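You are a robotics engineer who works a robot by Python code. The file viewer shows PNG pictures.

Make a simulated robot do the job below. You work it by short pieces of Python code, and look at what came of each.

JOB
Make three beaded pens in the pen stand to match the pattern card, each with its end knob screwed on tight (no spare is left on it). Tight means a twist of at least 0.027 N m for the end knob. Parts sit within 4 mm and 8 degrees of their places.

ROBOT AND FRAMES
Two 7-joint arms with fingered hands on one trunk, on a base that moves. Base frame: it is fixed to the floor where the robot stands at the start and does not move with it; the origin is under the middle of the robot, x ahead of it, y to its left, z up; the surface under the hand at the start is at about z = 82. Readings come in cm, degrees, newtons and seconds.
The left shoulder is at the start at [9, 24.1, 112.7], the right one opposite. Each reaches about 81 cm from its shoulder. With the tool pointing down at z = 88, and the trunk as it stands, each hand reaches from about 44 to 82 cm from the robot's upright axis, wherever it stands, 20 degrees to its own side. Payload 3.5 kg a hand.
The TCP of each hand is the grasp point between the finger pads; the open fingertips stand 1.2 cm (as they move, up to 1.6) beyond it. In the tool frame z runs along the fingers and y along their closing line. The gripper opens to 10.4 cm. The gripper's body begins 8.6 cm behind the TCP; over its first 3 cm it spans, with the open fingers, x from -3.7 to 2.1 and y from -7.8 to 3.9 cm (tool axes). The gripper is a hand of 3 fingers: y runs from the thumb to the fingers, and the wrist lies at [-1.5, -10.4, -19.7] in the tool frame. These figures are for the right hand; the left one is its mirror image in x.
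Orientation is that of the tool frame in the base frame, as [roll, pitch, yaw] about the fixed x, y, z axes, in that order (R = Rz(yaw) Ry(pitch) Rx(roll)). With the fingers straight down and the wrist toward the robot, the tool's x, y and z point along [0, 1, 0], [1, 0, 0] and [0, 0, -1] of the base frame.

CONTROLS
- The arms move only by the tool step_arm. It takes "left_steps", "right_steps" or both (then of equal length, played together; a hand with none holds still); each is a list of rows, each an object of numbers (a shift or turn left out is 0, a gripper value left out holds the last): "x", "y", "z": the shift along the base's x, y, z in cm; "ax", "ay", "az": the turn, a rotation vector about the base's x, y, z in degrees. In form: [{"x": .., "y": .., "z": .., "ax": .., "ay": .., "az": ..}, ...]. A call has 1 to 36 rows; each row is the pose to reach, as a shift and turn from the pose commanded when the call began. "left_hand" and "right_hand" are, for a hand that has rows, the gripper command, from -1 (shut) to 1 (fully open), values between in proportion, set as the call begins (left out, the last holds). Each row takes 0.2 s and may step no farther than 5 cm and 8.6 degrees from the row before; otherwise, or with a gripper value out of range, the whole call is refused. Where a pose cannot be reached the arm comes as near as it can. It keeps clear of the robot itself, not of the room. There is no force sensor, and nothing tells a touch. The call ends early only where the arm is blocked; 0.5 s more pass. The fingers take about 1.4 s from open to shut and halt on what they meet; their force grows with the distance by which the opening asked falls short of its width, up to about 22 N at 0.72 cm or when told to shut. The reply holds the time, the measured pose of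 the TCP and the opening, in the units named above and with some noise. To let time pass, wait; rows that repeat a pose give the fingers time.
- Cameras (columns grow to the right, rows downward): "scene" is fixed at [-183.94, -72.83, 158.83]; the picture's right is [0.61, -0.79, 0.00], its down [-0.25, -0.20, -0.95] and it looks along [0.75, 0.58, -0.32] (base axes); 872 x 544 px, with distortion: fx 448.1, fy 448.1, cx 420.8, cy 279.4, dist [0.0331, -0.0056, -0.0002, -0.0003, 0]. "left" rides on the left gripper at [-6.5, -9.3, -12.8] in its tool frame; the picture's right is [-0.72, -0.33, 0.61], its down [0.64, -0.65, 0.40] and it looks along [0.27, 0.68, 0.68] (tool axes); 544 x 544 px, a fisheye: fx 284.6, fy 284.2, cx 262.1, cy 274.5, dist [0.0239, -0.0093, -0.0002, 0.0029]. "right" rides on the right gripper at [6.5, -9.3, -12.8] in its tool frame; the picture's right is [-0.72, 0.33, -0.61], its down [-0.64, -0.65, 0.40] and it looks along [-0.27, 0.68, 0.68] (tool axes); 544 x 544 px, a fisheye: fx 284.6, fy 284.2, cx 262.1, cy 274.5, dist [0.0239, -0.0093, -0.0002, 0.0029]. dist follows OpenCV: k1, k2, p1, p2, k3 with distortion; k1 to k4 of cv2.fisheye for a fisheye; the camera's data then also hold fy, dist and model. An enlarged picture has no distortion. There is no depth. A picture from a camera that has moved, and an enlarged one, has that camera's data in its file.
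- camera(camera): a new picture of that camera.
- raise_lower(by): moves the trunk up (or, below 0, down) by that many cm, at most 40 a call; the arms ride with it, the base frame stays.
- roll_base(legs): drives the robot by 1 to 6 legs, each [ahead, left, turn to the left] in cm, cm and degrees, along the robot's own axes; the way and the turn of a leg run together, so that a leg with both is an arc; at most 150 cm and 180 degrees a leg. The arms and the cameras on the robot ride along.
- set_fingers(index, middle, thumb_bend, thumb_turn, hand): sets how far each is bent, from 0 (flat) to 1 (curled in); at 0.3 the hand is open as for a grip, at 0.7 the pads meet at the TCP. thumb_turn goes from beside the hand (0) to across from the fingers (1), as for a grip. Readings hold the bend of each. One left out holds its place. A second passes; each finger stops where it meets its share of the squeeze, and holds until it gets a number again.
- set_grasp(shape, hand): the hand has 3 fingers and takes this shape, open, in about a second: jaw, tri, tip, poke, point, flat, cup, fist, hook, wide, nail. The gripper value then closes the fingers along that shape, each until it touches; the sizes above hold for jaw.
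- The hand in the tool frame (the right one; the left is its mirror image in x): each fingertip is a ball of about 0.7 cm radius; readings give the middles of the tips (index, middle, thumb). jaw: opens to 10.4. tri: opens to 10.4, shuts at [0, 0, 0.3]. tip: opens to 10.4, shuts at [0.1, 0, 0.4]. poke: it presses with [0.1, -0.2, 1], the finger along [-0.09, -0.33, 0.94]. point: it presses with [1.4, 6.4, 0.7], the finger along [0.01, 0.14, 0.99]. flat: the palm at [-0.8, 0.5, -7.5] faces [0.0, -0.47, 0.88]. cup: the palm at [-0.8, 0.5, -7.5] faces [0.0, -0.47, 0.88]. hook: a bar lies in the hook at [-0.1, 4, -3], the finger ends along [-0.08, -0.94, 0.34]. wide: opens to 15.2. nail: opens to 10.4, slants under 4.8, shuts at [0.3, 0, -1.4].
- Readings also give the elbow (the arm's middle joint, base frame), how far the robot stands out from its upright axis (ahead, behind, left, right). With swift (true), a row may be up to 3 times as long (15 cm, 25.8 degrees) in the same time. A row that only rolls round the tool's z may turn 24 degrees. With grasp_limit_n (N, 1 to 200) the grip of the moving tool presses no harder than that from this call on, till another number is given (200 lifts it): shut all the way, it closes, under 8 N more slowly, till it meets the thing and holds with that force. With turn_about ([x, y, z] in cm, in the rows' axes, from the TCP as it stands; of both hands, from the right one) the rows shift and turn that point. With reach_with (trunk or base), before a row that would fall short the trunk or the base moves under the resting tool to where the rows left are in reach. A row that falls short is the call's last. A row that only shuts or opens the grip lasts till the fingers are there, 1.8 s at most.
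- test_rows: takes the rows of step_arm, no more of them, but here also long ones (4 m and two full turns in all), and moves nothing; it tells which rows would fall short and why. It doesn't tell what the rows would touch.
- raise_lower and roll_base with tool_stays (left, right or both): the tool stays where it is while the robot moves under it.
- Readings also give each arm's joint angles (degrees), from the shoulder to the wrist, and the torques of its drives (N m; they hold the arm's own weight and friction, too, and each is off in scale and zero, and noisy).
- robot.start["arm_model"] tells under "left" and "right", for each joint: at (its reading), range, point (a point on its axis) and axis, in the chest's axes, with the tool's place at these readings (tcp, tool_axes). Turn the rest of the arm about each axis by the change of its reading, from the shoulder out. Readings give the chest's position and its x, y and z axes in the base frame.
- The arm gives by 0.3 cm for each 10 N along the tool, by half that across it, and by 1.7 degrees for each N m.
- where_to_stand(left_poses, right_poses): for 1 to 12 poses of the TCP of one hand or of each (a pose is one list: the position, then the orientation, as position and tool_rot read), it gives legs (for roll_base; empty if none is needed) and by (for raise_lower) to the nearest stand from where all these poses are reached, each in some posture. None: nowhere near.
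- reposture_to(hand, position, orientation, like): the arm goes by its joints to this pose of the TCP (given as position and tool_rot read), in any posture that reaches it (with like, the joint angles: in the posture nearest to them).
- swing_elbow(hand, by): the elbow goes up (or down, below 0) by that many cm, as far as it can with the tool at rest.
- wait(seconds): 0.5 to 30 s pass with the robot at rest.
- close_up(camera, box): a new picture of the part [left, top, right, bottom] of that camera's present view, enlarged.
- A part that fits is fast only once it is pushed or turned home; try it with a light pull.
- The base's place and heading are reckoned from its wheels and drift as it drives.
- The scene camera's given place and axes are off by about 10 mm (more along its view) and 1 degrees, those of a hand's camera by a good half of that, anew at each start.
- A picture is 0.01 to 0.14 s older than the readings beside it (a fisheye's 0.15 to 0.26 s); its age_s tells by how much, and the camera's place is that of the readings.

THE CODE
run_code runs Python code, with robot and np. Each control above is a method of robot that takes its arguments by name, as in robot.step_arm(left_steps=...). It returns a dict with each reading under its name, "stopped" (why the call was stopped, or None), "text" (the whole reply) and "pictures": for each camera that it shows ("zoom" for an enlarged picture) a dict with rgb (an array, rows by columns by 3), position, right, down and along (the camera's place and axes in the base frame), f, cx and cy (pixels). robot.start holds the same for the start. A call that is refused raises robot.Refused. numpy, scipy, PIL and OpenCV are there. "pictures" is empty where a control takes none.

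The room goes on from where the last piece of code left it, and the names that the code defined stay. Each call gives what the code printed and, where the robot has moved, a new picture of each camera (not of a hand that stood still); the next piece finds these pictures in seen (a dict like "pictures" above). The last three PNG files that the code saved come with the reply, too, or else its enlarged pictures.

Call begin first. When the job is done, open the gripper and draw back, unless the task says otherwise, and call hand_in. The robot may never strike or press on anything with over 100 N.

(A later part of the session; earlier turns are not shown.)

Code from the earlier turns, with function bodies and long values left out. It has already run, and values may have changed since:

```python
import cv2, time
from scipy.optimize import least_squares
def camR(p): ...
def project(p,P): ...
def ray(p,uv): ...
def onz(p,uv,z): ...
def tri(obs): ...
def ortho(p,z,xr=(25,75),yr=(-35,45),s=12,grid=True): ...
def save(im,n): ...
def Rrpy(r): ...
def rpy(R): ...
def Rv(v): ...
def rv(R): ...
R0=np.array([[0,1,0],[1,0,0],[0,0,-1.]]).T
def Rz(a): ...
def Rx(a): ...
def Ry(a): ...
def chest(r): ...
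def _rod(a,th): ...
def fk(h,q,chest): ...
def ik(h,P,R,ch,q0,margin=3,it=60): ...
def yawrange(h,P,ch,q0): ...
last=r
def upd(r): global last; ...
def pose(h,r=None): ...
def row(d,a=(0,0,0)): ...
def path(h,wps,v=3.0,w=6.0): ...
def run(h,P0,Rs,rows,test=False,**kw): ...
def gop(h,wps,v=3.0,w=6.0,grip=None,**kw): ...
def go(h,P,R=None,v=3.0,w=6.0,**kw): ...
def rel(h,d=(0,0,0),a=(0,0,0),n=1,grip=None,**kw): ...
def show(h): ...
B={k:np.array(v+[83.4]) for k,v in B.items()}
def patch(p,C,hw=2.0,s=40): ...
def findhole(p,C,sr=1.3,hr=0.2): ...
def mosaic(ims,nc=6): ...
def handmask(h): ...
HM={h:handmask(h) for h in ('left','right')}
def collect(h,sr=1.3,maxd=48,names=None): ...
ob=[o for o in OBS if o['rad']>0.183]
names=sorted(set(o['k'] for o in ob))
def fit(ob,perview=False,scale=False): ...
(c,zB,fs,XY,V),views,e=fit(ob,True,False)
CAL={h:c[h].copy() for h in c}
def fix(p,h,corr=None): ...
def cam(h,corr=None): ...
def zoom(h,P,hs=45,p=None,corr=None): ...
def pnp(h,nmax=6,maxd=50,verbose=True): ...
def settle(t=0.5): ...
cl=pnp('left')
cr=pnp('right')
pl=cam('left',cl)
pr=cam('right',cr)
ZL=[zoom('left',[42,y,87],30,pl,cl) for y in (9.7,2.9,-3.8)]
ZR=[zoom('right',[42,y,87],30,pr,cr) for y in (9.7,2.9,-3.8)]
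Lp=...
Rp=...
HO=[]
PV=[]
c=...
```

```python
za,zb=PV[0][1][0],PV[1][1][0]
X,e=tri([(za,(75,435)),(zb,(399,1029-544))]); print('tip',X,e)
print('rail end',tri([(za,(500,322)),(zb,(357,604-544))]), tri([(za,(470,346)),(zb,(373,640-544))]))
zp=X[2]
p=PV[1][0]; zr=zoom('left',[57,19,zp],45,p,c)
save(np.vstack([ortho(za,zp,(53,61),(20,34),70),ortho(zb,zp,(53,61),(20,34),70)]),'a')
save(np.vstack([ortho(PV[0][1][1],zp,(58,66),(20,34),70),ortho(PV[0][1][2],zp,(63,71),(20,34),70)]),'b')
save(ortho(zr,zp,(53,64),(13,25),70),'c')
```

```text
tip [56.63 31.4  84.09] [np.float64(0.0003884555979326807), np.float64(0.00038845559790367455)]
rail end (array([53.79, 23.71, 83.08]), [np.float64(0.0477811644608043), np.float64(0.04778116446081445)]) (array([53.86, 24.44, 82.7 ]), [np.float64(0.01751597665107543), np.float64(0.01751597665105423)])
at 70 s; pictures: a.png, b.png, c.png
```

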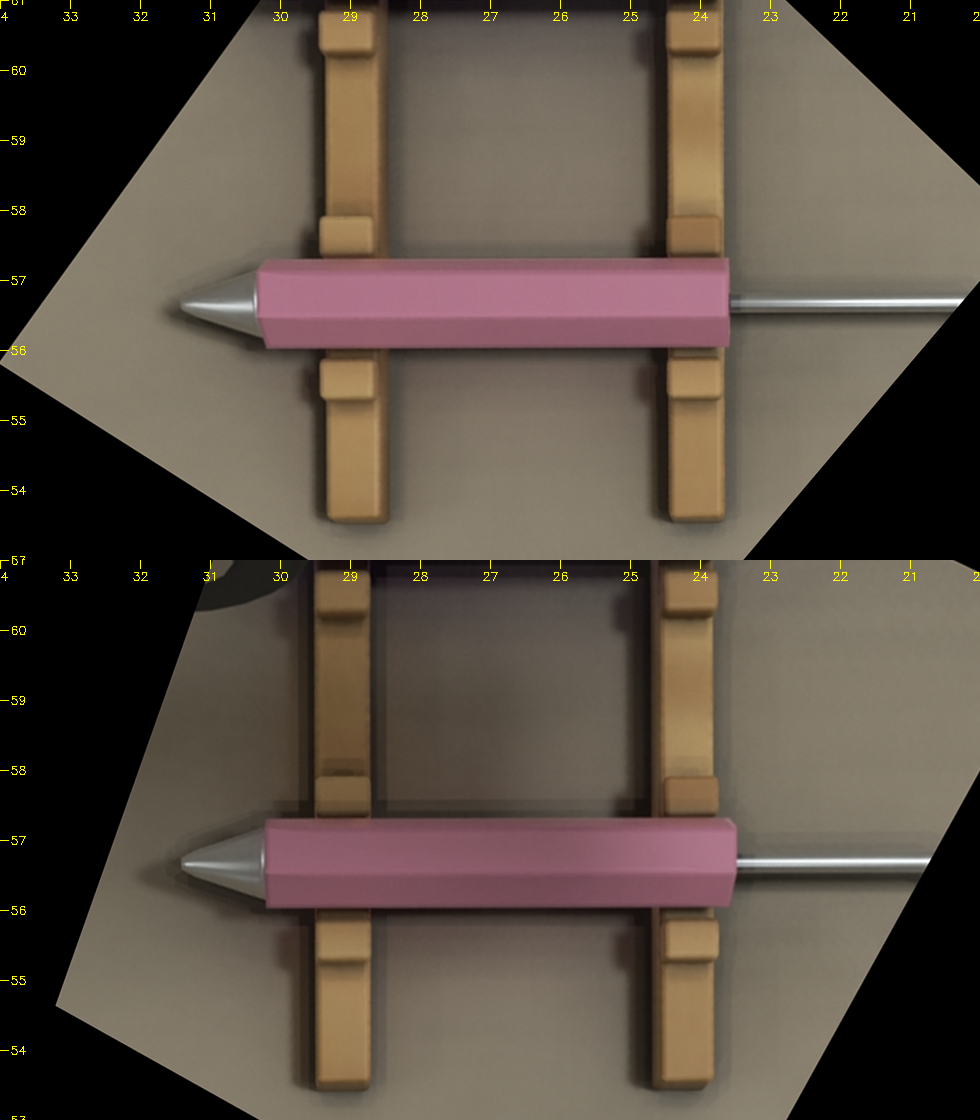

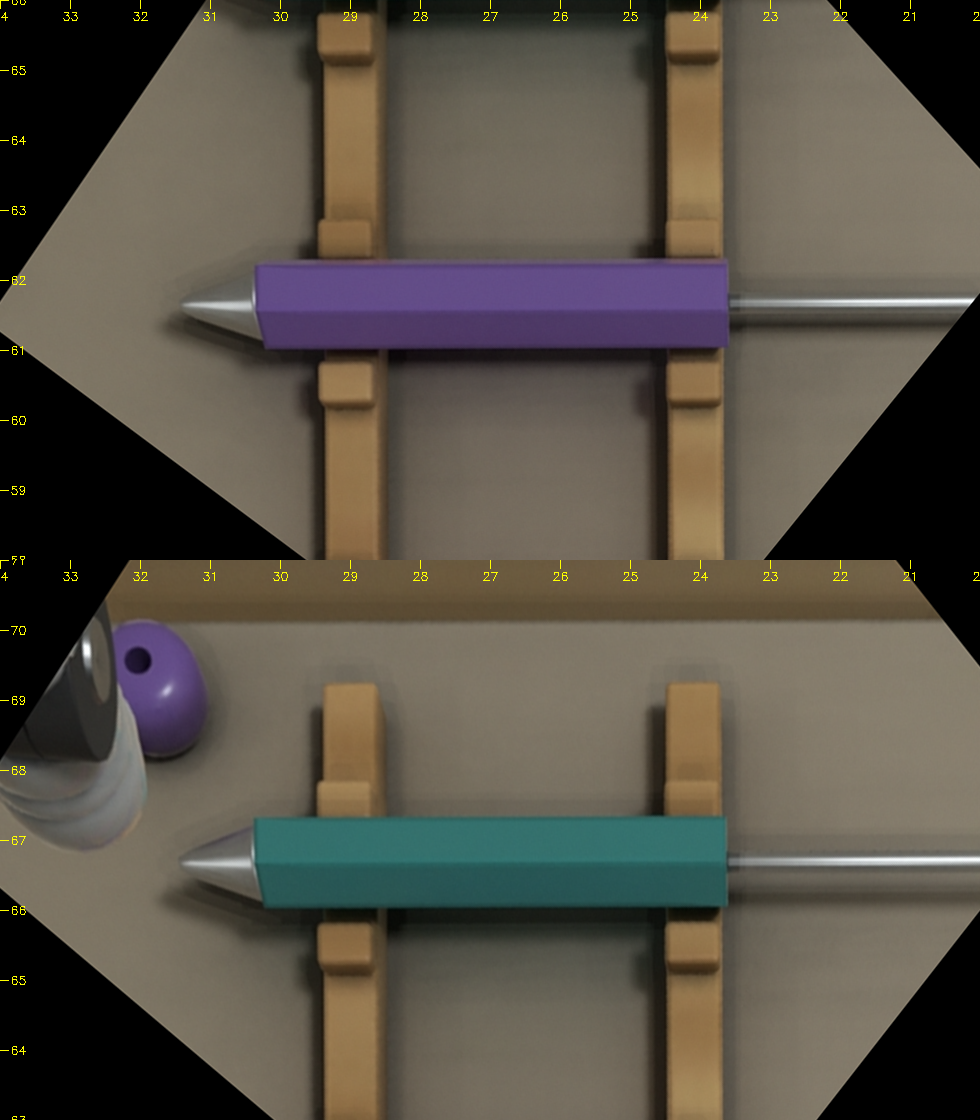

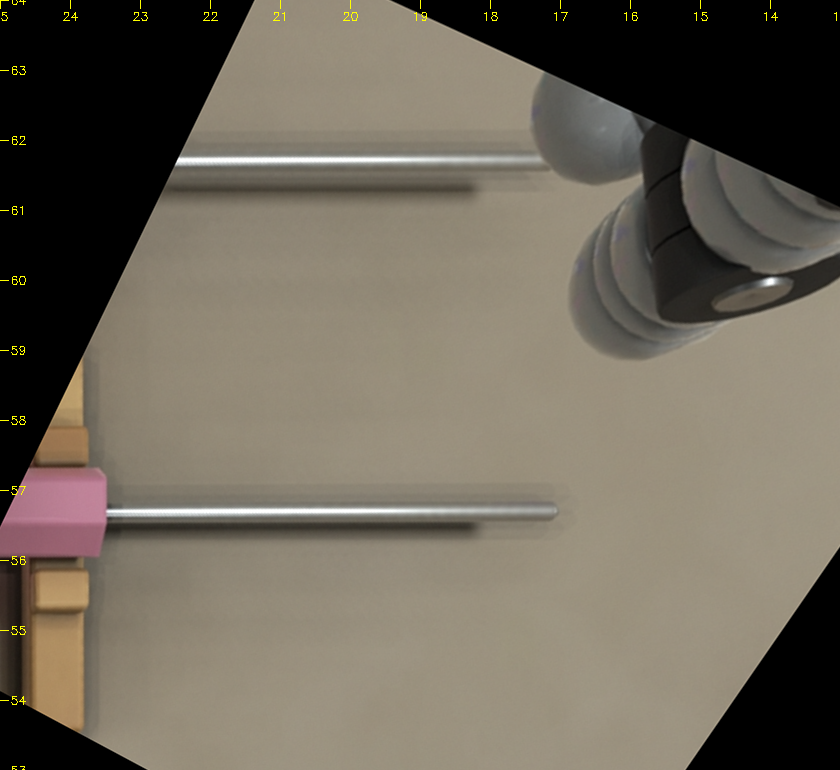

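```python
go('left',[48,6,100],R0)
go('right',[52,-12,95],Rz(80)@Ry(-15)@R0); settle(); show('left'); show('right')
ims=[]
for sh in ('jaw','tri','tip','nail'):
    upd(robot.set_grasp(shape=sh,hand='left'))
    rel('left',grip=-0.68,n=1); settle(1.0)
    print(sh,last['left_finger_gap'],last['left_fingertips'],last['left_bend'])
    P,R=pose('left')
    ims.append(zoom('right',P+[0,0,2],60)['rgb']); ims.append(zoom('left',P,60)['rgb'])
save(mosaic(ims[0::2]+ims[1::2],4),'a')
```

```text
left [47.64, 6.1, 100.06] [-179.6, -0.2, 90.0] gap 10.38 q [87.9, 26.3, -98.5, 111.6, 43.3, -81.3, 92.1] chest [2.67, -0.07, 127.95] t 77.4
right [52.13, -12.03, 95.01] [164.9, -0.1, 170.2] gap 10.38 q [71.4, 40.1, -84.2, 76.0, 124.2, -46.0, -68.9] chest [2.67, -0.07, 127.95] t 77.4
jaw 1.83 [[-0.6, 1.51, 0.41], [1.07, 1.56, 0.4], [0.06, -1.6, 0.18]] [0.63, 0.64, 0.63, 1.0]
tri 1.59 [[-0.77, 1.51, 0.33], [0.95, 1.53, 0.35], [0.0, -1.57, 0.31]] [0.64, 0.64, 0.64, 1.0]
tip 1.7 [[-0.04, 1.5, 0.43], [0.91, -0.27, -4.69], [-0.02, -1.62, 0.32]] [0.64, 0.93, 0.64, 1.0]
nail 1.64 [[-0.28, 1.54, -1.33], [0.86, -0.45, -4.7], [-0.31, -1.6, -1.49]] [0.73, 0.93, 0.5, 1.0]
at 95 s; pictures: scene, right, left
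```

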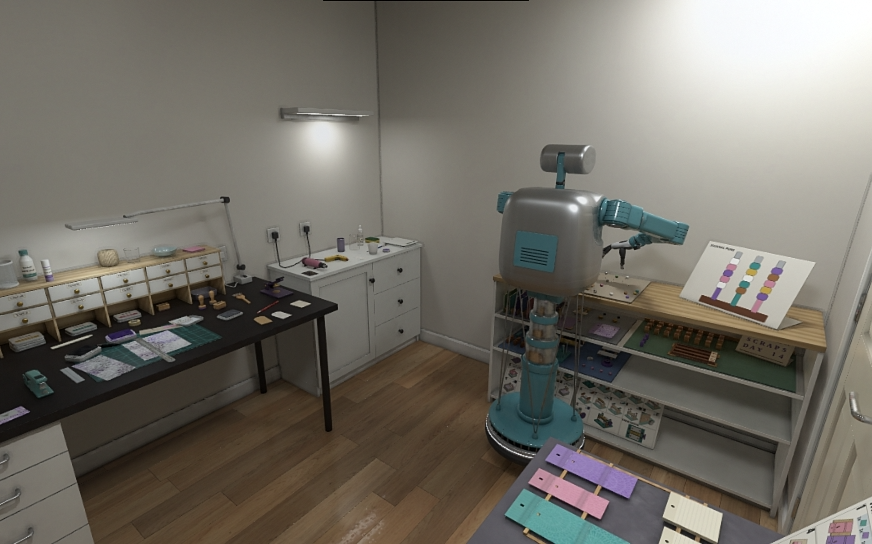

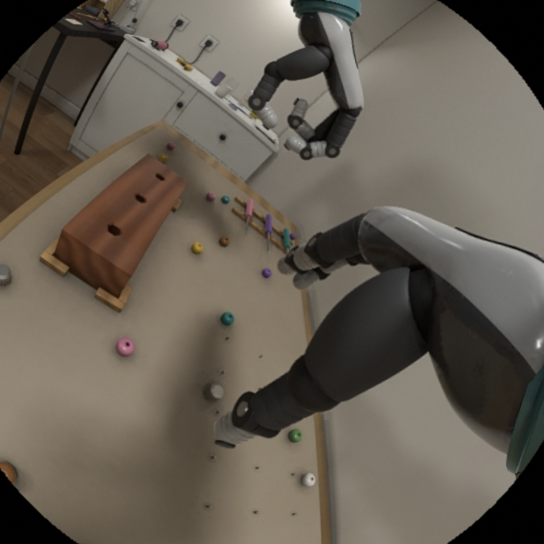

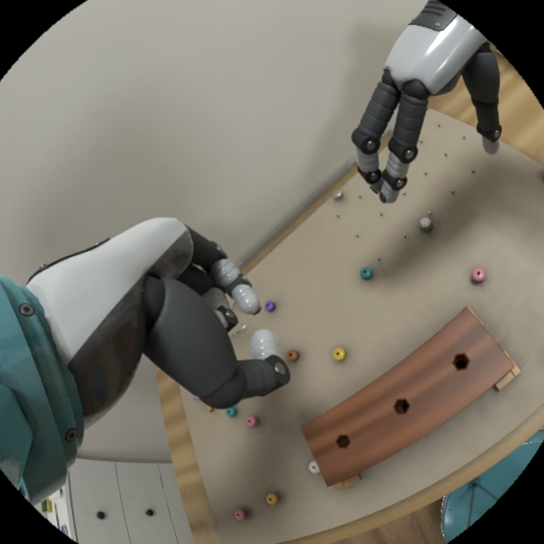

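View /workdir/runs/start0/a.png

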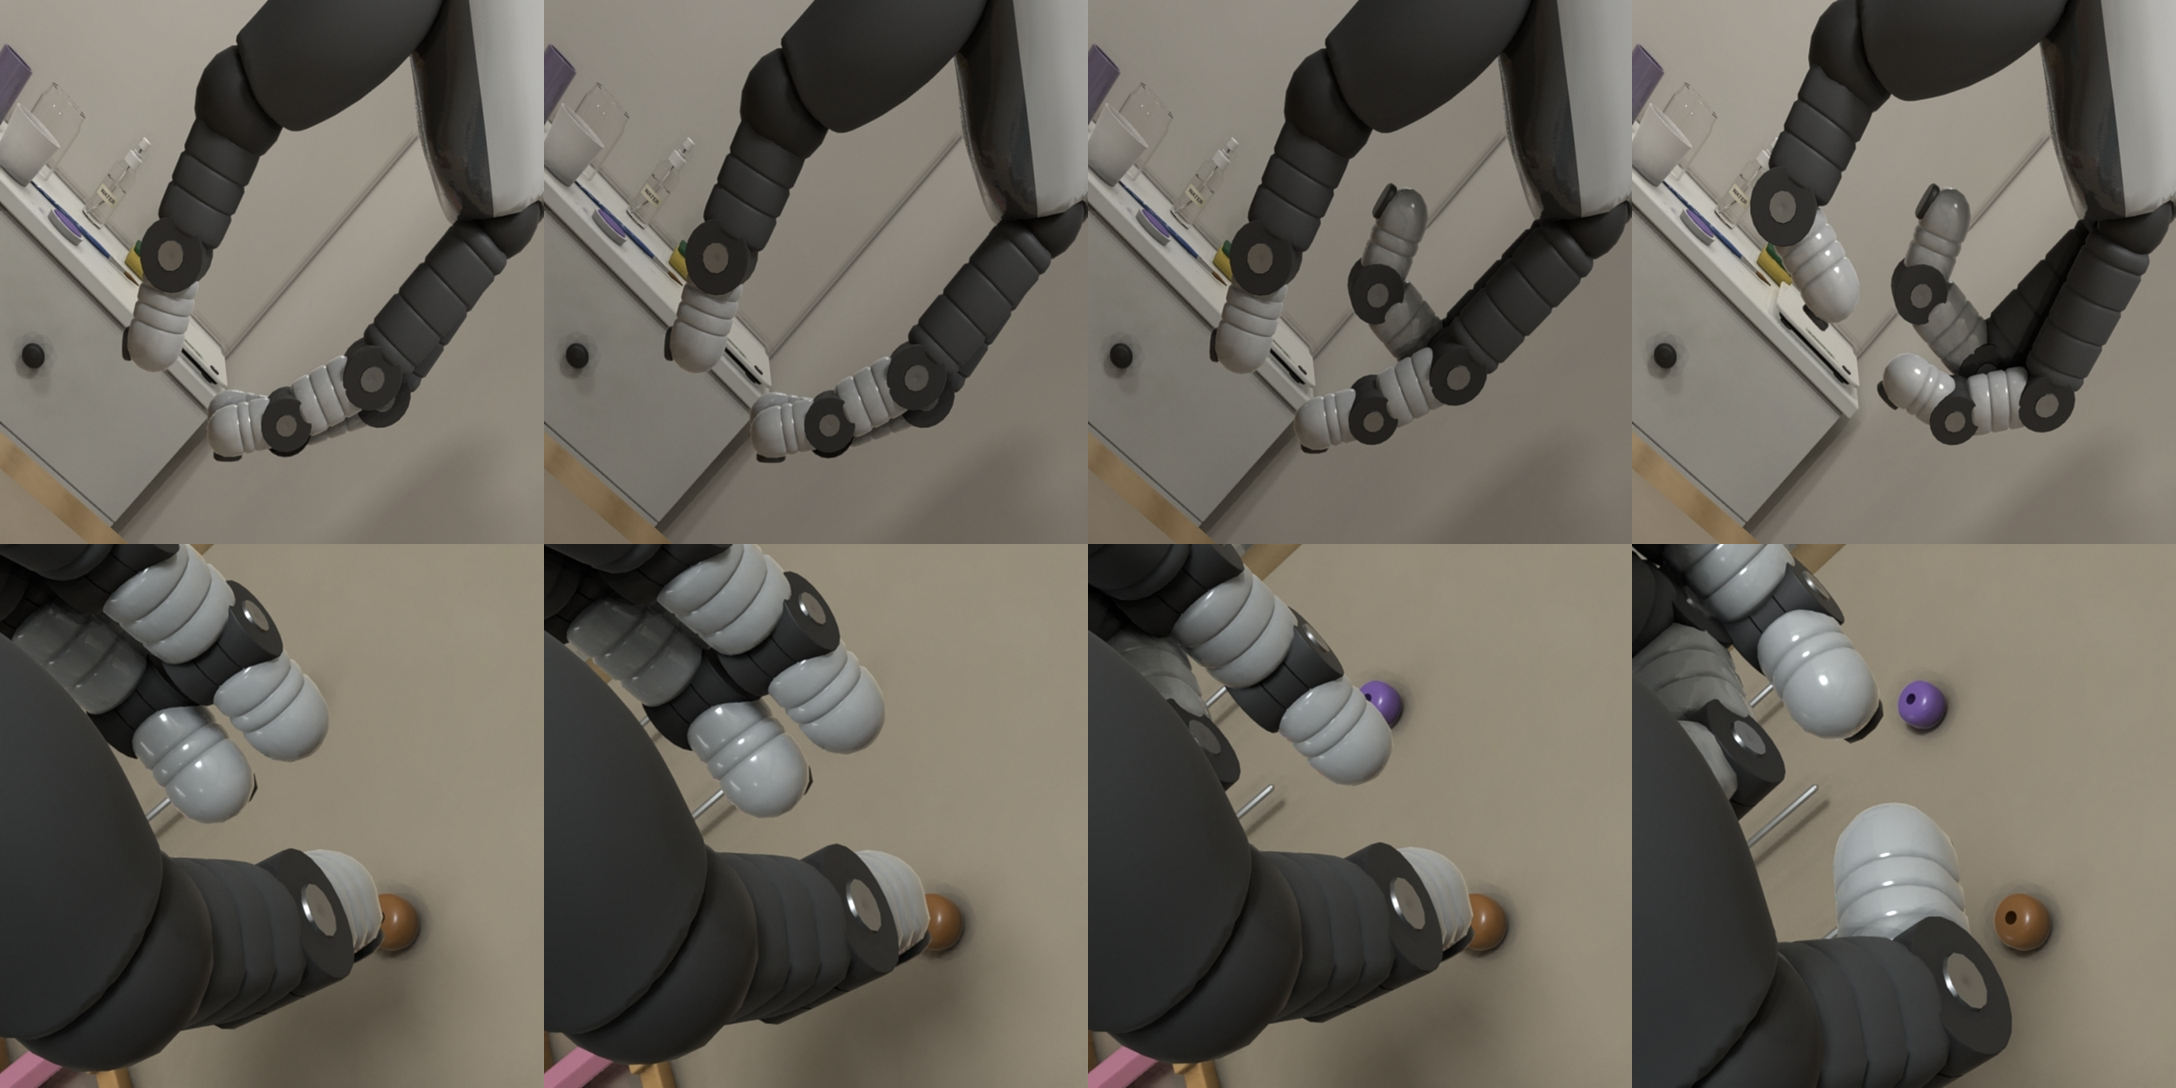

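```python
def chestat(z):
    f=(z-113.12)/(128.17-113.12); x=7.09+f*(2.68-7.09); t=np.radians(11.26+f*(4.33-11.26))
    return (np.array([x,0,z]),np.array([[np.cos(t),0,-np.sin(t)],[0,1,0],[np.sin(t),0,np.cos(t)]]))
def ikpath(h,wps,ch,q0):
    P0,Rs=fk(h,q0,ch)[:2]; q=np.array(q0,float); out=[]
    for P,R in wps:
        P=np.array(P,float); a=rv(R@Rs.T); n=int(max(np.linalg.norm(P-P0)/4,np.linalg.norm(a)/10))+1; em=0
        for i in range(1,n+1):
            q,e=ik(h,P0+(P-P0)*i/n,Rv(a*i/n)@Rs,ch,q); em=max(em,e)
        out.append((q.round(0),round(e,2),round(em,2),fk(h,q,ch)[2][3].round(0))); P0,Rs=P,R
    return out
al=15; Rpick=Rx(al)@R0
for zc in (116,122,128):
    ch=chestat(zc); print('chest',zc)
    for psi in (0,-30,30):
        o=ikpath('left',[([56.7,26.3,84.4],Rpick),([66.7,26.3,84.4],Rpick),([55,22,98],Rpick),([42,12,98],Rz(psi)@Rx(al-90)@R0),([40.7,10.3,89],Rz(psi)@Rx(al-90)@R0),([40.7,-2.7,89],Rz(psi)@Rx(al-90)@R0)],ch,last['left_joint angles'])
        for k,x in enumerate(o):
            if k>=4 or (psi==0 and k<2): print(' ',psi,k,x)
```

```text
chest 116
  0 0 (array([  94.,   47., -105.,  105.,   39.,  -70.,   69.]), np.float64(0.0), np.float64(0.0), array([ 31.,  44., 113.]))
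  0 1 (array([  94.,   34., -103.,   75.,   48.,  -59.,   55.]), np.float64(0.0), np.float64(0.0), array([ 35.,  38., 112.]))
  0 4 (array([ 18.,  62., -47., 124.,  -0.,  -1., 126.]), np.float64(0.0), np.float64(0.0), array([ 12.,  50., 100.]))
  0 5 (array([ 28.,  40., -60., 123.,  -4., -22., 121.]), np.float64(0.0), np.float64(0.0), array([17., 42., 93.]))
  -30 4 (array([ 52.,  59., -72., 101., 156., -38., -24.]), np.float64(0.0), np.float64(0.0), array([ 21.,  48., 103.]))
  -30 5 (array([ 60.,  42., -83., 103., 147., -19., -14.]), np.float64(0.0), np.float64(0.0), array([ 27.,  42., 100.]))
  30 4 (array([ 21.,  57., -68., 137., -50., -52., 168.]), np.float64(0.0), np.float64(1.87), array([13., 48., 98.]))
  30 5 (array([ 26.,  29., -75., 128., -46., -63., 150.]), np.float64(0.0), np.float64(0.0), array([16., 36., 89.]))
chest 122
  0 0 (array([  86.,   42., -108.,   94.,   34.,  -62.,   72.]), np.float64(0.0), np.float64(0.0), array([ 30.,  42., 116.]))
  0 1 (array([  85.,   27., -106.,   61.,   48.,  -49.,   55.]), np.float64(0.01), np.float64(0.01), array([ 34.,  35., 115.]))
  0 4 (array([ 18.,  56., -53., 110.,  11.,   7., 111.]), np.float64(0.0), np.float64(0.0), array([ 12.,  48., 103.]))
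  0 5 (array([ 20.,  34., -56., 109.,   5., -10., 105.]), np.float64(0.0), np.float64(0.0), array([14., 39., 96.]))
  -30 4 (array([ 45.,  50., -72.,  87., 157., -44., -32.]), np.float64(0.0), np.float64(0.0), array([ 20.,  46., 106.]))
  -30 5 (array([ 50.,  36., -79.,  88., 151., -27., -25.]), np.float64(0.0), np.float64(0.0), array([ 25.,  39., 103.]))
  30 4 (array([  3.,  47., -52., 122., -58., -36., 169.]), np.float64(0.0), np.float64(0.01), array([ 7., 44., 99.]))
  30 5 (array([ 10.,  24., -62., 115., -55., -46., 152.]), np.float64(0.0), np.float64(0.0), array([ 9., 34., 93.]))
chest 128
  0 0 (array([  77.,   35., -111.,   81.,   31.,  -54.,   74.]), np.float64(0.0), np.float64(0.0), array([ 30.,  39., 119.]))
  0 1 (array([  75.,   15., -108.,   37.,   54.,  -38.,   47.]), np.float64(0.01), np.float64(0.02), array([ 33.,  29., 117.]))
  0 4 (array([ 20.,  49., -61.,  94.,  16.,  17., 104.]), np.float64(0.0), np.float64(0.0), array([ 12.,  45., 107.]))
  0 5 (array([ 18.,  29., -58.,  93.,  12.,   1.,  96.]), np.float64(0.0), np.float64(0.0), array([ 13.,  37., 102.]))
  -30 4 (array([ 40.,  40., -71.,  67., 157., -52., -39.]), np.float64(0.0), np.float64(0.0), array([ 20.,  41., 108.]))
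  -30 5 (array([ 42.,  27., -75.,  69., 153., -37., -35.]), np.float64(0.0), np.float64(0.0), array([ 23.,  35., 106.]))
  30 4 (array([-11.,  28., -31., 107., -71., -13., 169.]), np.float64(0.01), np.float64(0.02), array([ -0.,  37., 101.]))
  30 5 (array([ -4.,  12., -45.,  99., -69., -24., 156.]), np.float64(0.0), np.float64(0.0), array([ 3., 28., 98.]))
at 95 s; pictures: none, as the robot has not moved
```

```python
go('right',[46,-24,108],Rz(40)@R0)
go('left',[50,20,104],R0)
upd(robot.raise_lower(by=-5))
upd(robot.set_grasp(shape='tri',hand='left'))
def g_of(gap): return 2*gap/10.4-1
go('left',[56.67,25.5,89],Rpick,grip=g_of(3.2)); settle(1.0); show('left'); print(last['left_fingertips'])
c=pnp('left')
z=zoom('left',[56.67,26,86],70,corr=c); save(z['rgb'],'a')
```

```text
left [56.49, 25.38, 89.16] [179.6, -14.9, 90.1] gap 3.41 q [60.9, 41.1, -68.2, 97.3, 25.9, -77.6, 50.3] chest [3.85, -0.05, 123.08] t 103.2
[[-0.89, 2.27, 0.39], [0.93, 2.35, 0.23], [0.0, -2.29, 0.2]]
pnp left ['br1', 'pi1', 'te1', 'pu2'] [-0.01  0.01 -0.03 -0.   -0.   -0.01] maxres 0.001
at 103 s; pictures: scene, right, left, a.png
```

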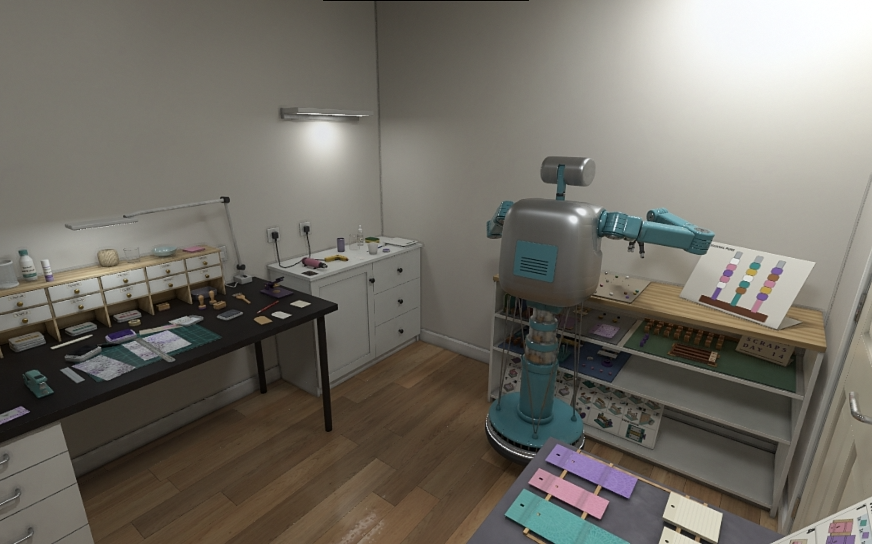

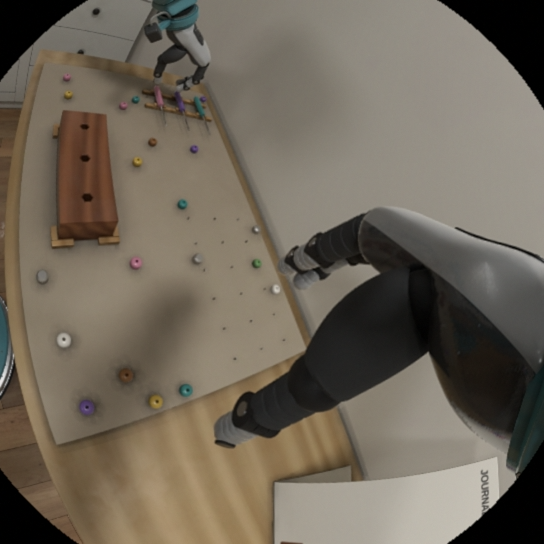

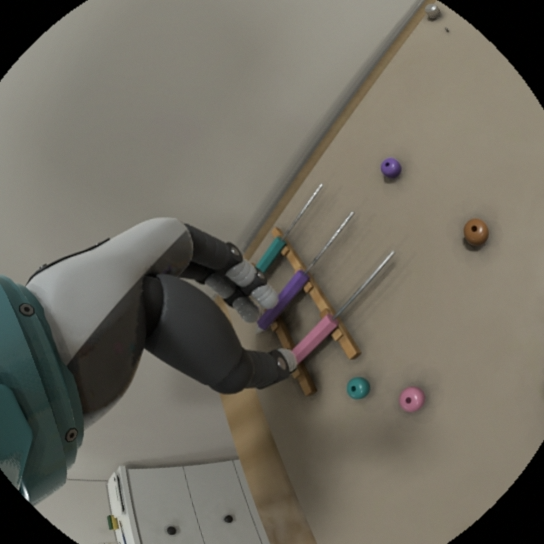

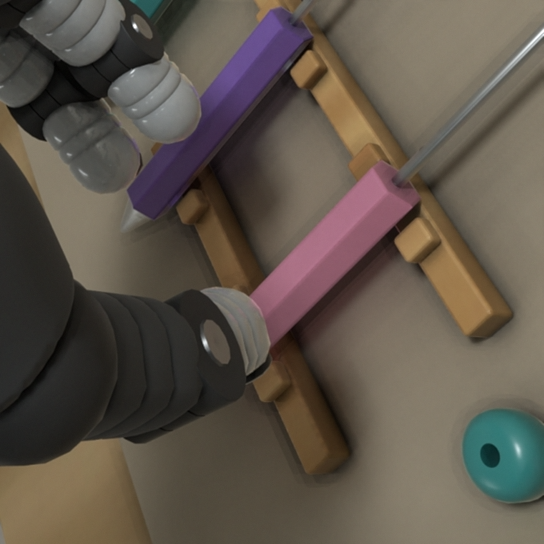

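```python
def tips(h):
    P,R=pose(h); return P+np.array(last[h+'_fingertips'])@R.T
def drawball(im,p,C,r,col=(0,255,0)):
    d=C-p['position']; D=np.linalg.norm(d); d/=D; a=np.cross(d,[0.1,0.2,1]); a/=np.linalg.norm(a); b=np.cross(d,a)
    t=np.linspace(0,2*np.pi,25)[:-1]; uv=project(p,C+r*(np.outer(np.cos(t),a)+np.outer(np.sin(t),b))/np.sqrt(1-(r/D)**2))
    for q in uv: cv2.circle(im,(int(q[0]*16),int(q[1]*16)),16,col,-1,cv2.LINE_AA,4)
def fine(h,P,R=None,tol=0.03,rtol=0.25,it=3,**kw):
    P=np.array(P,float)
    for i in range(it):
        p,Rc=pose(h); d=P-p; a=rv(R@Rc.T) if R is not None else np.zeros(3)
        if np.linalg.norm(d)<tol and np.linalg.norm(a)<rtol: break
        n=max(1,int(np.ceil(max(np.linalg.norm(d)/0.7,np.linalg.norm(a)/3))))
        r=rel(h,d,a,n,**kw)
        if r['stopped']: break
        settle(0.5)
Pg=np.array([56.67,26.25,84.09])-Rpick@np.array([0.05,0,0.33])
fine('left',Pg+[0,0,2.2],Rpick); show('left')
z=zoom('left',pose('left')[0],70); im=z['rgb'].copy()
for T in tips('left'): drawball(im,z,T,0.72)
save(im,'a')
```

```text
left [56.61, 26.02, 86.7] [-179.9, -15.1, 90.0] gap 3.41 q [58.8, 40.6, -68.6, 94.4, 24.4, -74.3, 50.2] chest [3.85, -0.05, 123.08] t 107.2
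at 107 s; pictures: scene, left, a.png
```

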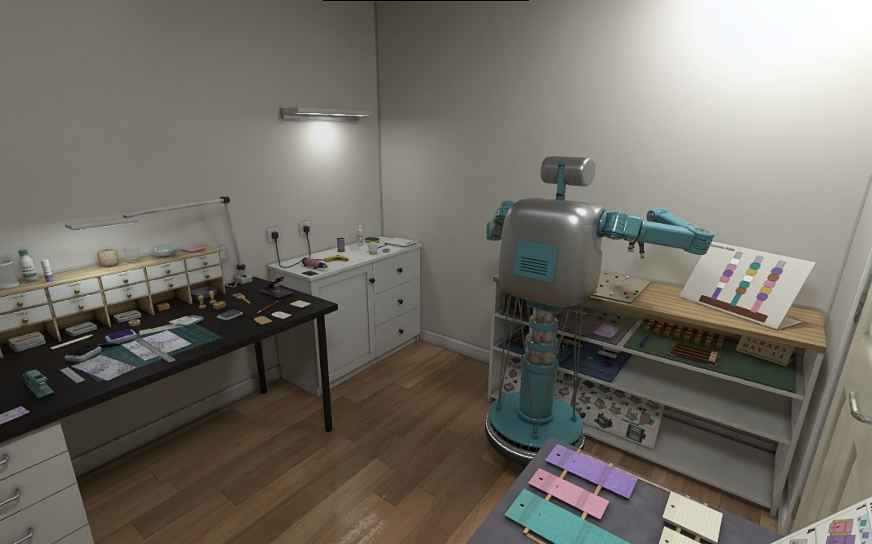

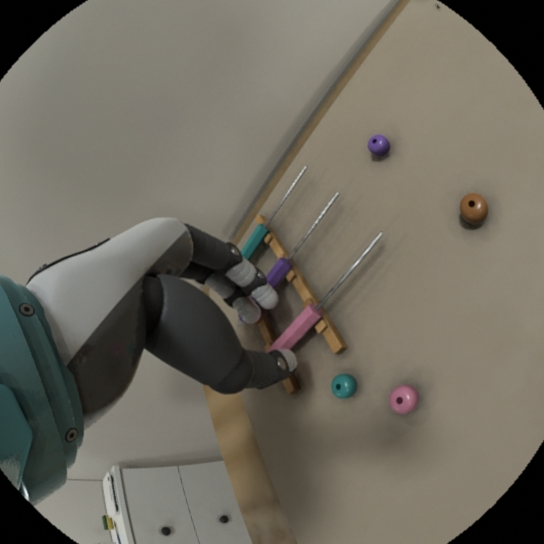

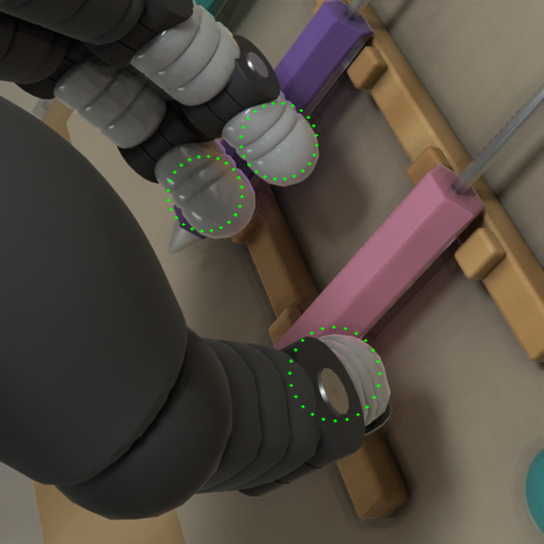

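```python
print(Pg)
go('left',Pg,Rpick,v=0.6); settle(); show('left')
fine('left',Pg,Rpick,tol=0.06,it=2); show('left'); c=pnp('left')
z0=zoom('left',pose('left')[0],70)
rel('left',grip=g_of(1.8)); settle()
rel('left',grip=-1,grasp_limit_n=10); settle(); show('left'); print(last['left_fingertips'],last['left_bend'])
z1=zoom('left',pose('left')[0],70)
save(mosaic([z0['rgb'],z1['rgb']]),'a')
```

```text
[56.67 26.12 84.4 ]
left [56.7, 26.08, 84.54] [179.6, -14.7, 90.3] gap 3.41 q [56.6, 39.6, -69.1, 91.6, 22.1, -71.0, 51.3] chest [3.85, -0.05, 123.08] t 108.8
left [56.66, 25.98, 84.52] [-179.4, -15.1, 89.9] gap 3.39 q [57.0, 39.3, -69.1, 91.3, 22.7, -71.7, 50.6] chest [3.85, -0.05, 123.08] t 111.0
pnp left ['pi1', 'br1', 'te1', 'pu2'] [-0.1  -0.07  0.01 -0.03 -0.15  0.01] maxres 0.002
left [56.65, 25.98, 84.47] [-179.4, -15.1, 89.8] gap 0.3 q [56.9, 39.3, -69.1, 91.2, 22.8, -71.7, 50.5] chest [3.86, -0.05, 123.08] t 114.7
[[-0.75, 0.42, 0.31], [0.88, 0.63, 0.33], [0.02, -0.56, 0.11]] [0.71, 0.7, 0.68, 1.0]
at 115 s; pictures: scene, left, a.png
```

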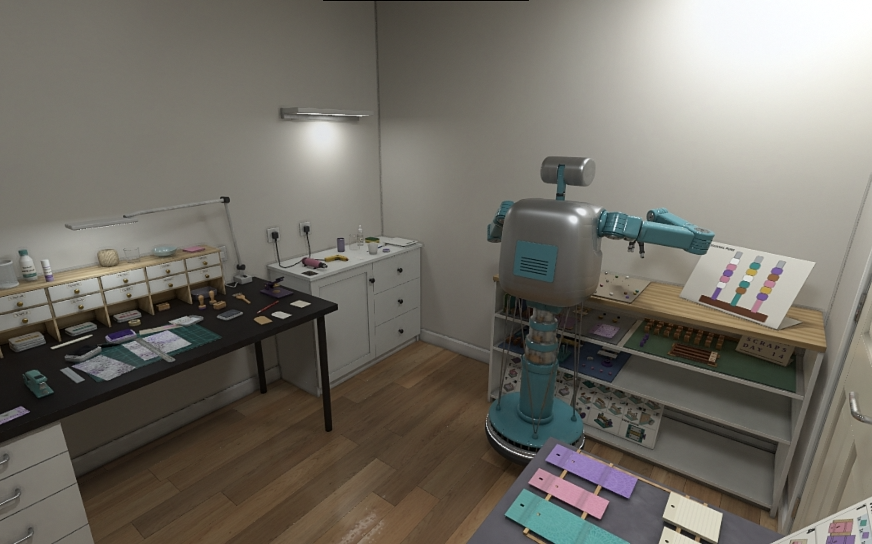

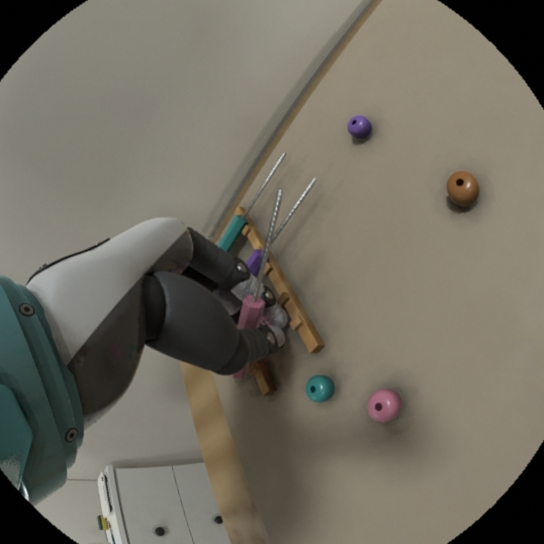

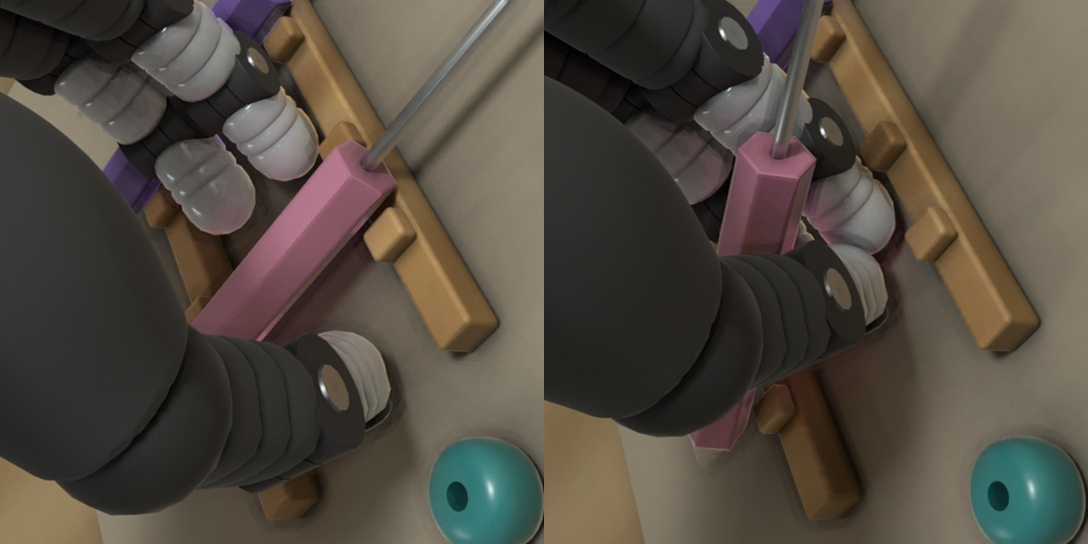

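```python
go('right',[50,-2,98],Rz(60)@Ry(-5)@R0); settle(); show('right'); show('left')
cr=pnp('right'); cl=pnp('left')
zr=zoom('right',[57,25,86],45,corr=cr); zl=zoom('left',[57,24,86],110,corr=cl)
save(mosaic([zr['rgb'],zl['rgb']]),'a')
```

```text
right [50.05, -1.79, 97.96] [175.2, 0.3, 149.6] gap 10.38 q [70.4, 29.6, -67.9, 101.2, 64.9, -60.7, 6.0] chest [3.86, -0.05, 123.08] t 117.3
left [56.67, 25.98, 84.49] [-179.4, -15.1, 89.8] gap 0.01 q [57.0, 39.3, -69.1, 91.2, 22.8, -71.7, 50.5] chest [3.86, -0.05, 123.08] t 117.3
pnp right ['ye1', 'te2', 'br1', 'gr', 'ye2', 'pu2'] [ 0.01  0.07 -0.05 -0.06 -0.08 -0.05] maxres 0.002
pnp left ['pi1', 'br1', 'te1', 'pu2'] [-0.09 -0.07  0.02 -0.03 -0.13 -0.  ] maxres 0.002
at 117 s; pictures: scene, right, left, a.png
```

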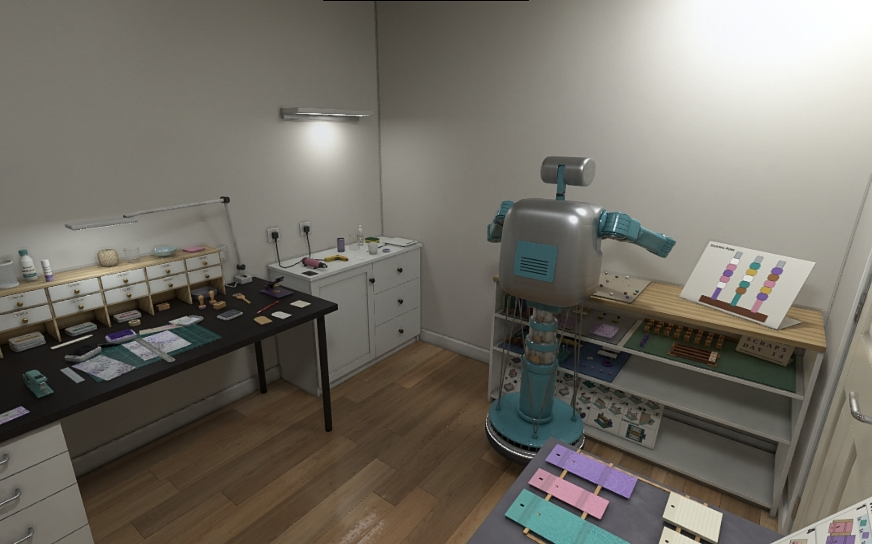

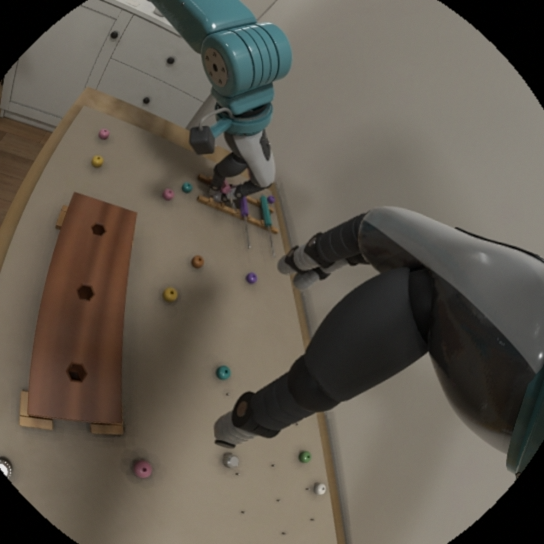

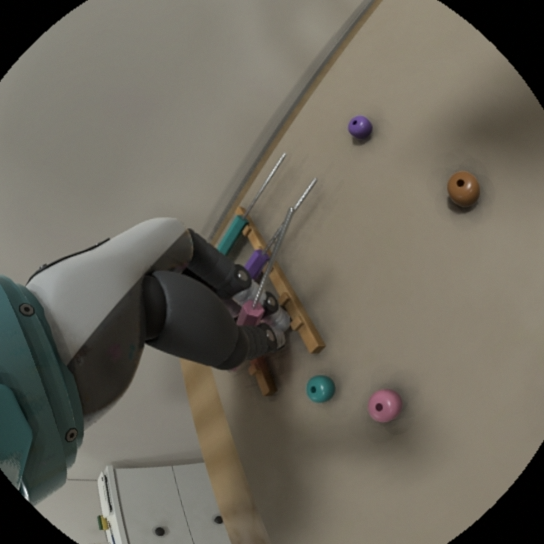

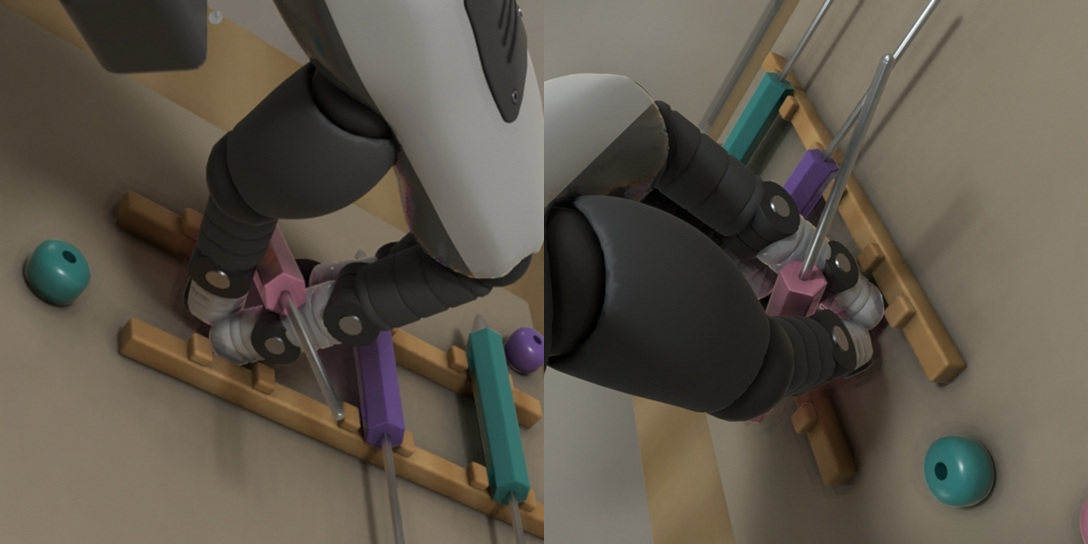

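```python
A,e1=tri([(zr,(340,416)),(zl,(888-544,60))]); Bq,e2=tri([(zr,(285,296)),(zl,(804-544,274))])
u=(Bq-A)/np.linalg.norm(Bq-A); print(A,e1,Bq,e2,np.linalg.norm(Bq-A),u,'barrel end',Bq+6.6*u,'tip',Bq+7.8*u); print(tips('left'),last['left_bend'],last['left_fingertips'])
```

```text
[56.33 18.24 88.46] [np.float64(0.013825378423006554), np.float64(0.013825378423017613)] [56.59 24.19 86.51] [np.float64(0.011620100894569144), np.float64(0.011620100894573403)] 6.263742499690265 [ 0.04  0.95 -0.31] barrel end [56.86 30.45 84.45] tip [56.91 31.59 84.07]
[[56.9  25.18 83.87]
 [57.04 26.92 84.45]
 [56.21 26.03 84.18]] [0.7, 0.71, 0.7, 1.0] [[-0.93, 0.24, 0.39], [0.9, 0.37, 0.28], [-0.03, -0.46, 0.32]]
at 117 s; pictures: none, as the robot has not moved
```

```python
ims=[]
for gp in (0.4,0.75,1.1,1.45,1.8,2.6):
    rel('left',grip=g_of(gp)); settle(); print(gp,last['left_finger_gap'],last['left_fingertips'])
    ims.append(zoom('right',[57,25,85],30,corr=cr)['rgb'])
save(mosaic(ims,3),'a')
```

```text
0.4 0.38 [[-0.93, 0.75, 0.42], [0.89, 0.82, 0.34], [0.11, -0.96, 0.37]]
0.75 0.75 [[-0.87, 1.2, 0.34], [0.96, 0.98, 0.43], [-0.03, -1.2, 0.3]]
1.1 1.11 [[-0.92, 1.24, 0.42], [0.9, 1.23, 0.37], [-0.03, -1.36, 0.37]]
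1.45 1.53 [[-0.91, 1.57, 0.46], [0.86, 1.4, 0.43], [-0.04, -1.54, 0.32]]
1.8 1.75 [[-0.88, 1.54, 0.49], [0.88, 1.62, 0.47], [0.05, -1.69, 0.29]]
2.6 2.5 [[-0.93, 2.0, 0.44], [0.91, 1.99, 0.38], [0.11, -2.16, 0.33]]
at 126 s; pictures: scene, left, a.png
```

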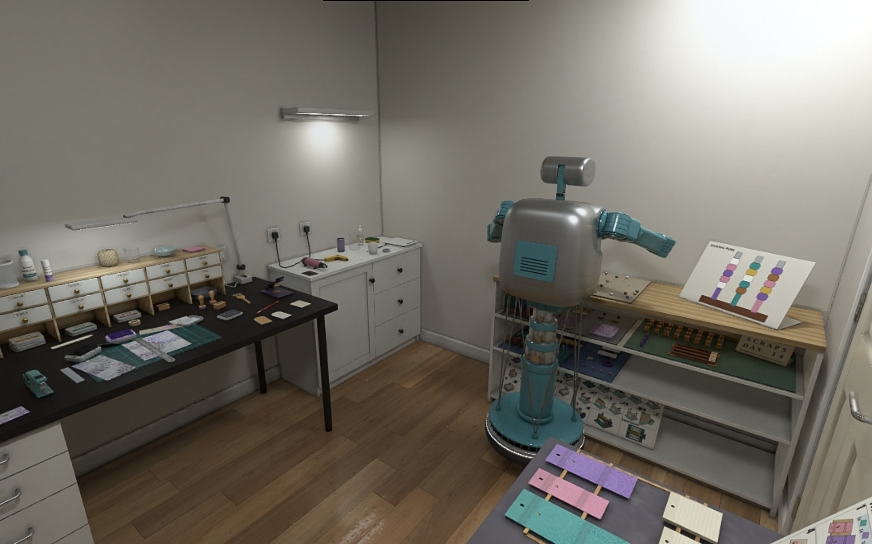

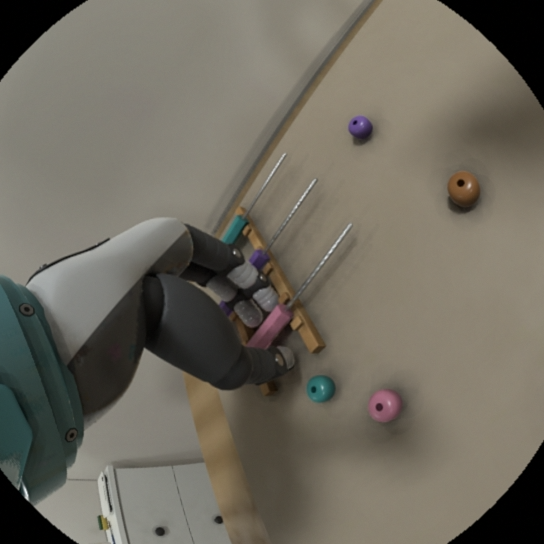

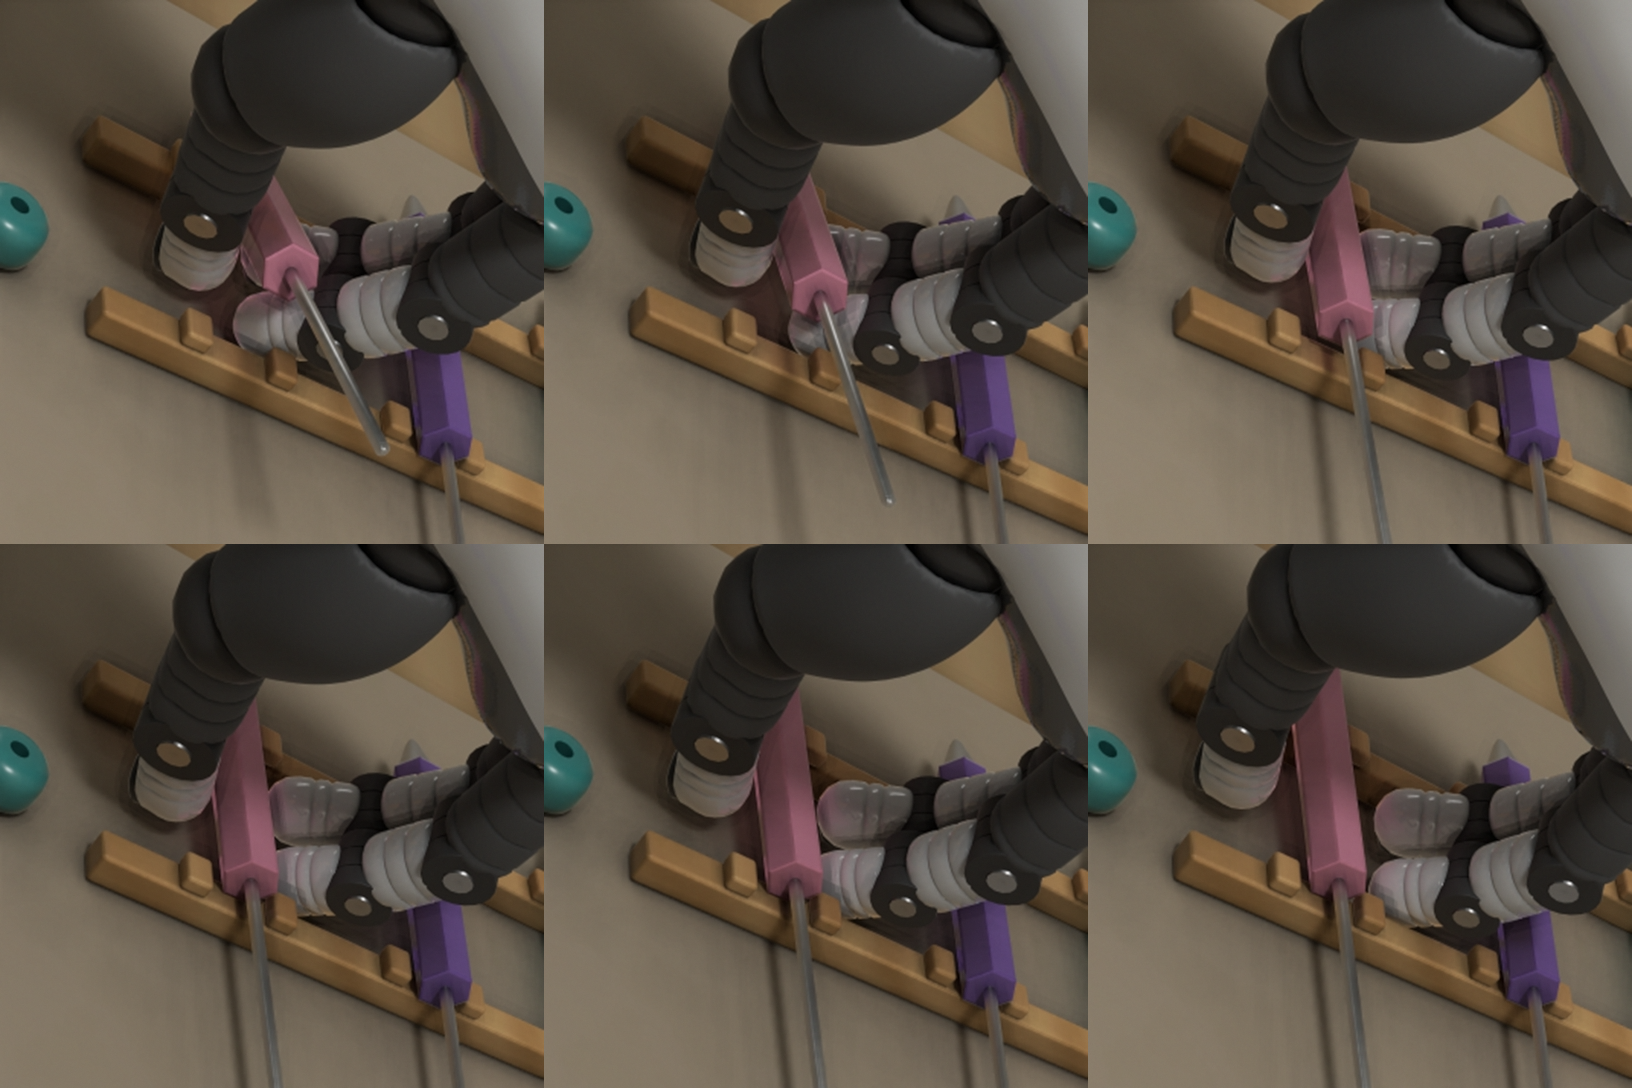

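```python
rel('left',grip=g_of(3.2)); settle()
go('left',pose('left')[0]+[0,0,4],Rpick,v=0.8); go('left',[54,17,90],R0,grip=g_of(1.6)); settle(1.0)
cl=pnp('left'); cr=pnp('right')
FT=[]
for i in range(8): settle(); FT.append(last['left_fingertips'])
FT=np.array(FT); print(FT.mean(0),FT.std(0)); show('left')
P,R=pose('left')
zl=zoom('left',P,55,corr=cl); zr=zoom('right',P,32,corr=cr)
def corrpose(h,c,p=None):
    P,R=pose(h); p=p or cam(h); return p['position']+c[:3]+Rv(c[3:])@(P-p['position']),Rv(c[3:])@R
Pc,Rc=corrpose('left',cl); ims=[]
for z in (zl,zr):
    im=z['rgb'].copy()
    for T in Pc+FT.mean(0)@Rc.T: drawball(im,z,T,0.72)
    ims.append(cv2.resize(im,None,fx=1.6,fy=1.6,interpolation=cv2.INTER_CUBIC))
save(mosaic(ims),'a')
```

```text
pnp left ['ye1', 'br1', 'te2', 'pu2'] [-0.02 -0.03 -0.08  0.03 -0.   -0.02] maxres 0.002
pnp right ['ye1', 'te2', 'br1', 'gr', 'ye2', 'pu2'] [ 0.01  0.06 -0.05 -0.04 -0.07 -0.05] maxres 0.001
[[-0.91  1.5   0.4 ]
 [ 0.91  1.56  0.38]
 [-0.05 -1.63  0.27]] [[0. 0. 0.]
 [0. 0. 0.]
 [0. 0. 0.]]
left [54.27, 17.08, 90.13] [-179.6, 0.0, 90.0] gap 1.68 q [57.0, 37.5, -63.1, 103.1, 29.8, -76.7, 58.3] chest [3.83, 0.11, 123.18] t 135.1
at 135 s; pictures: scene, left, a.png
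```

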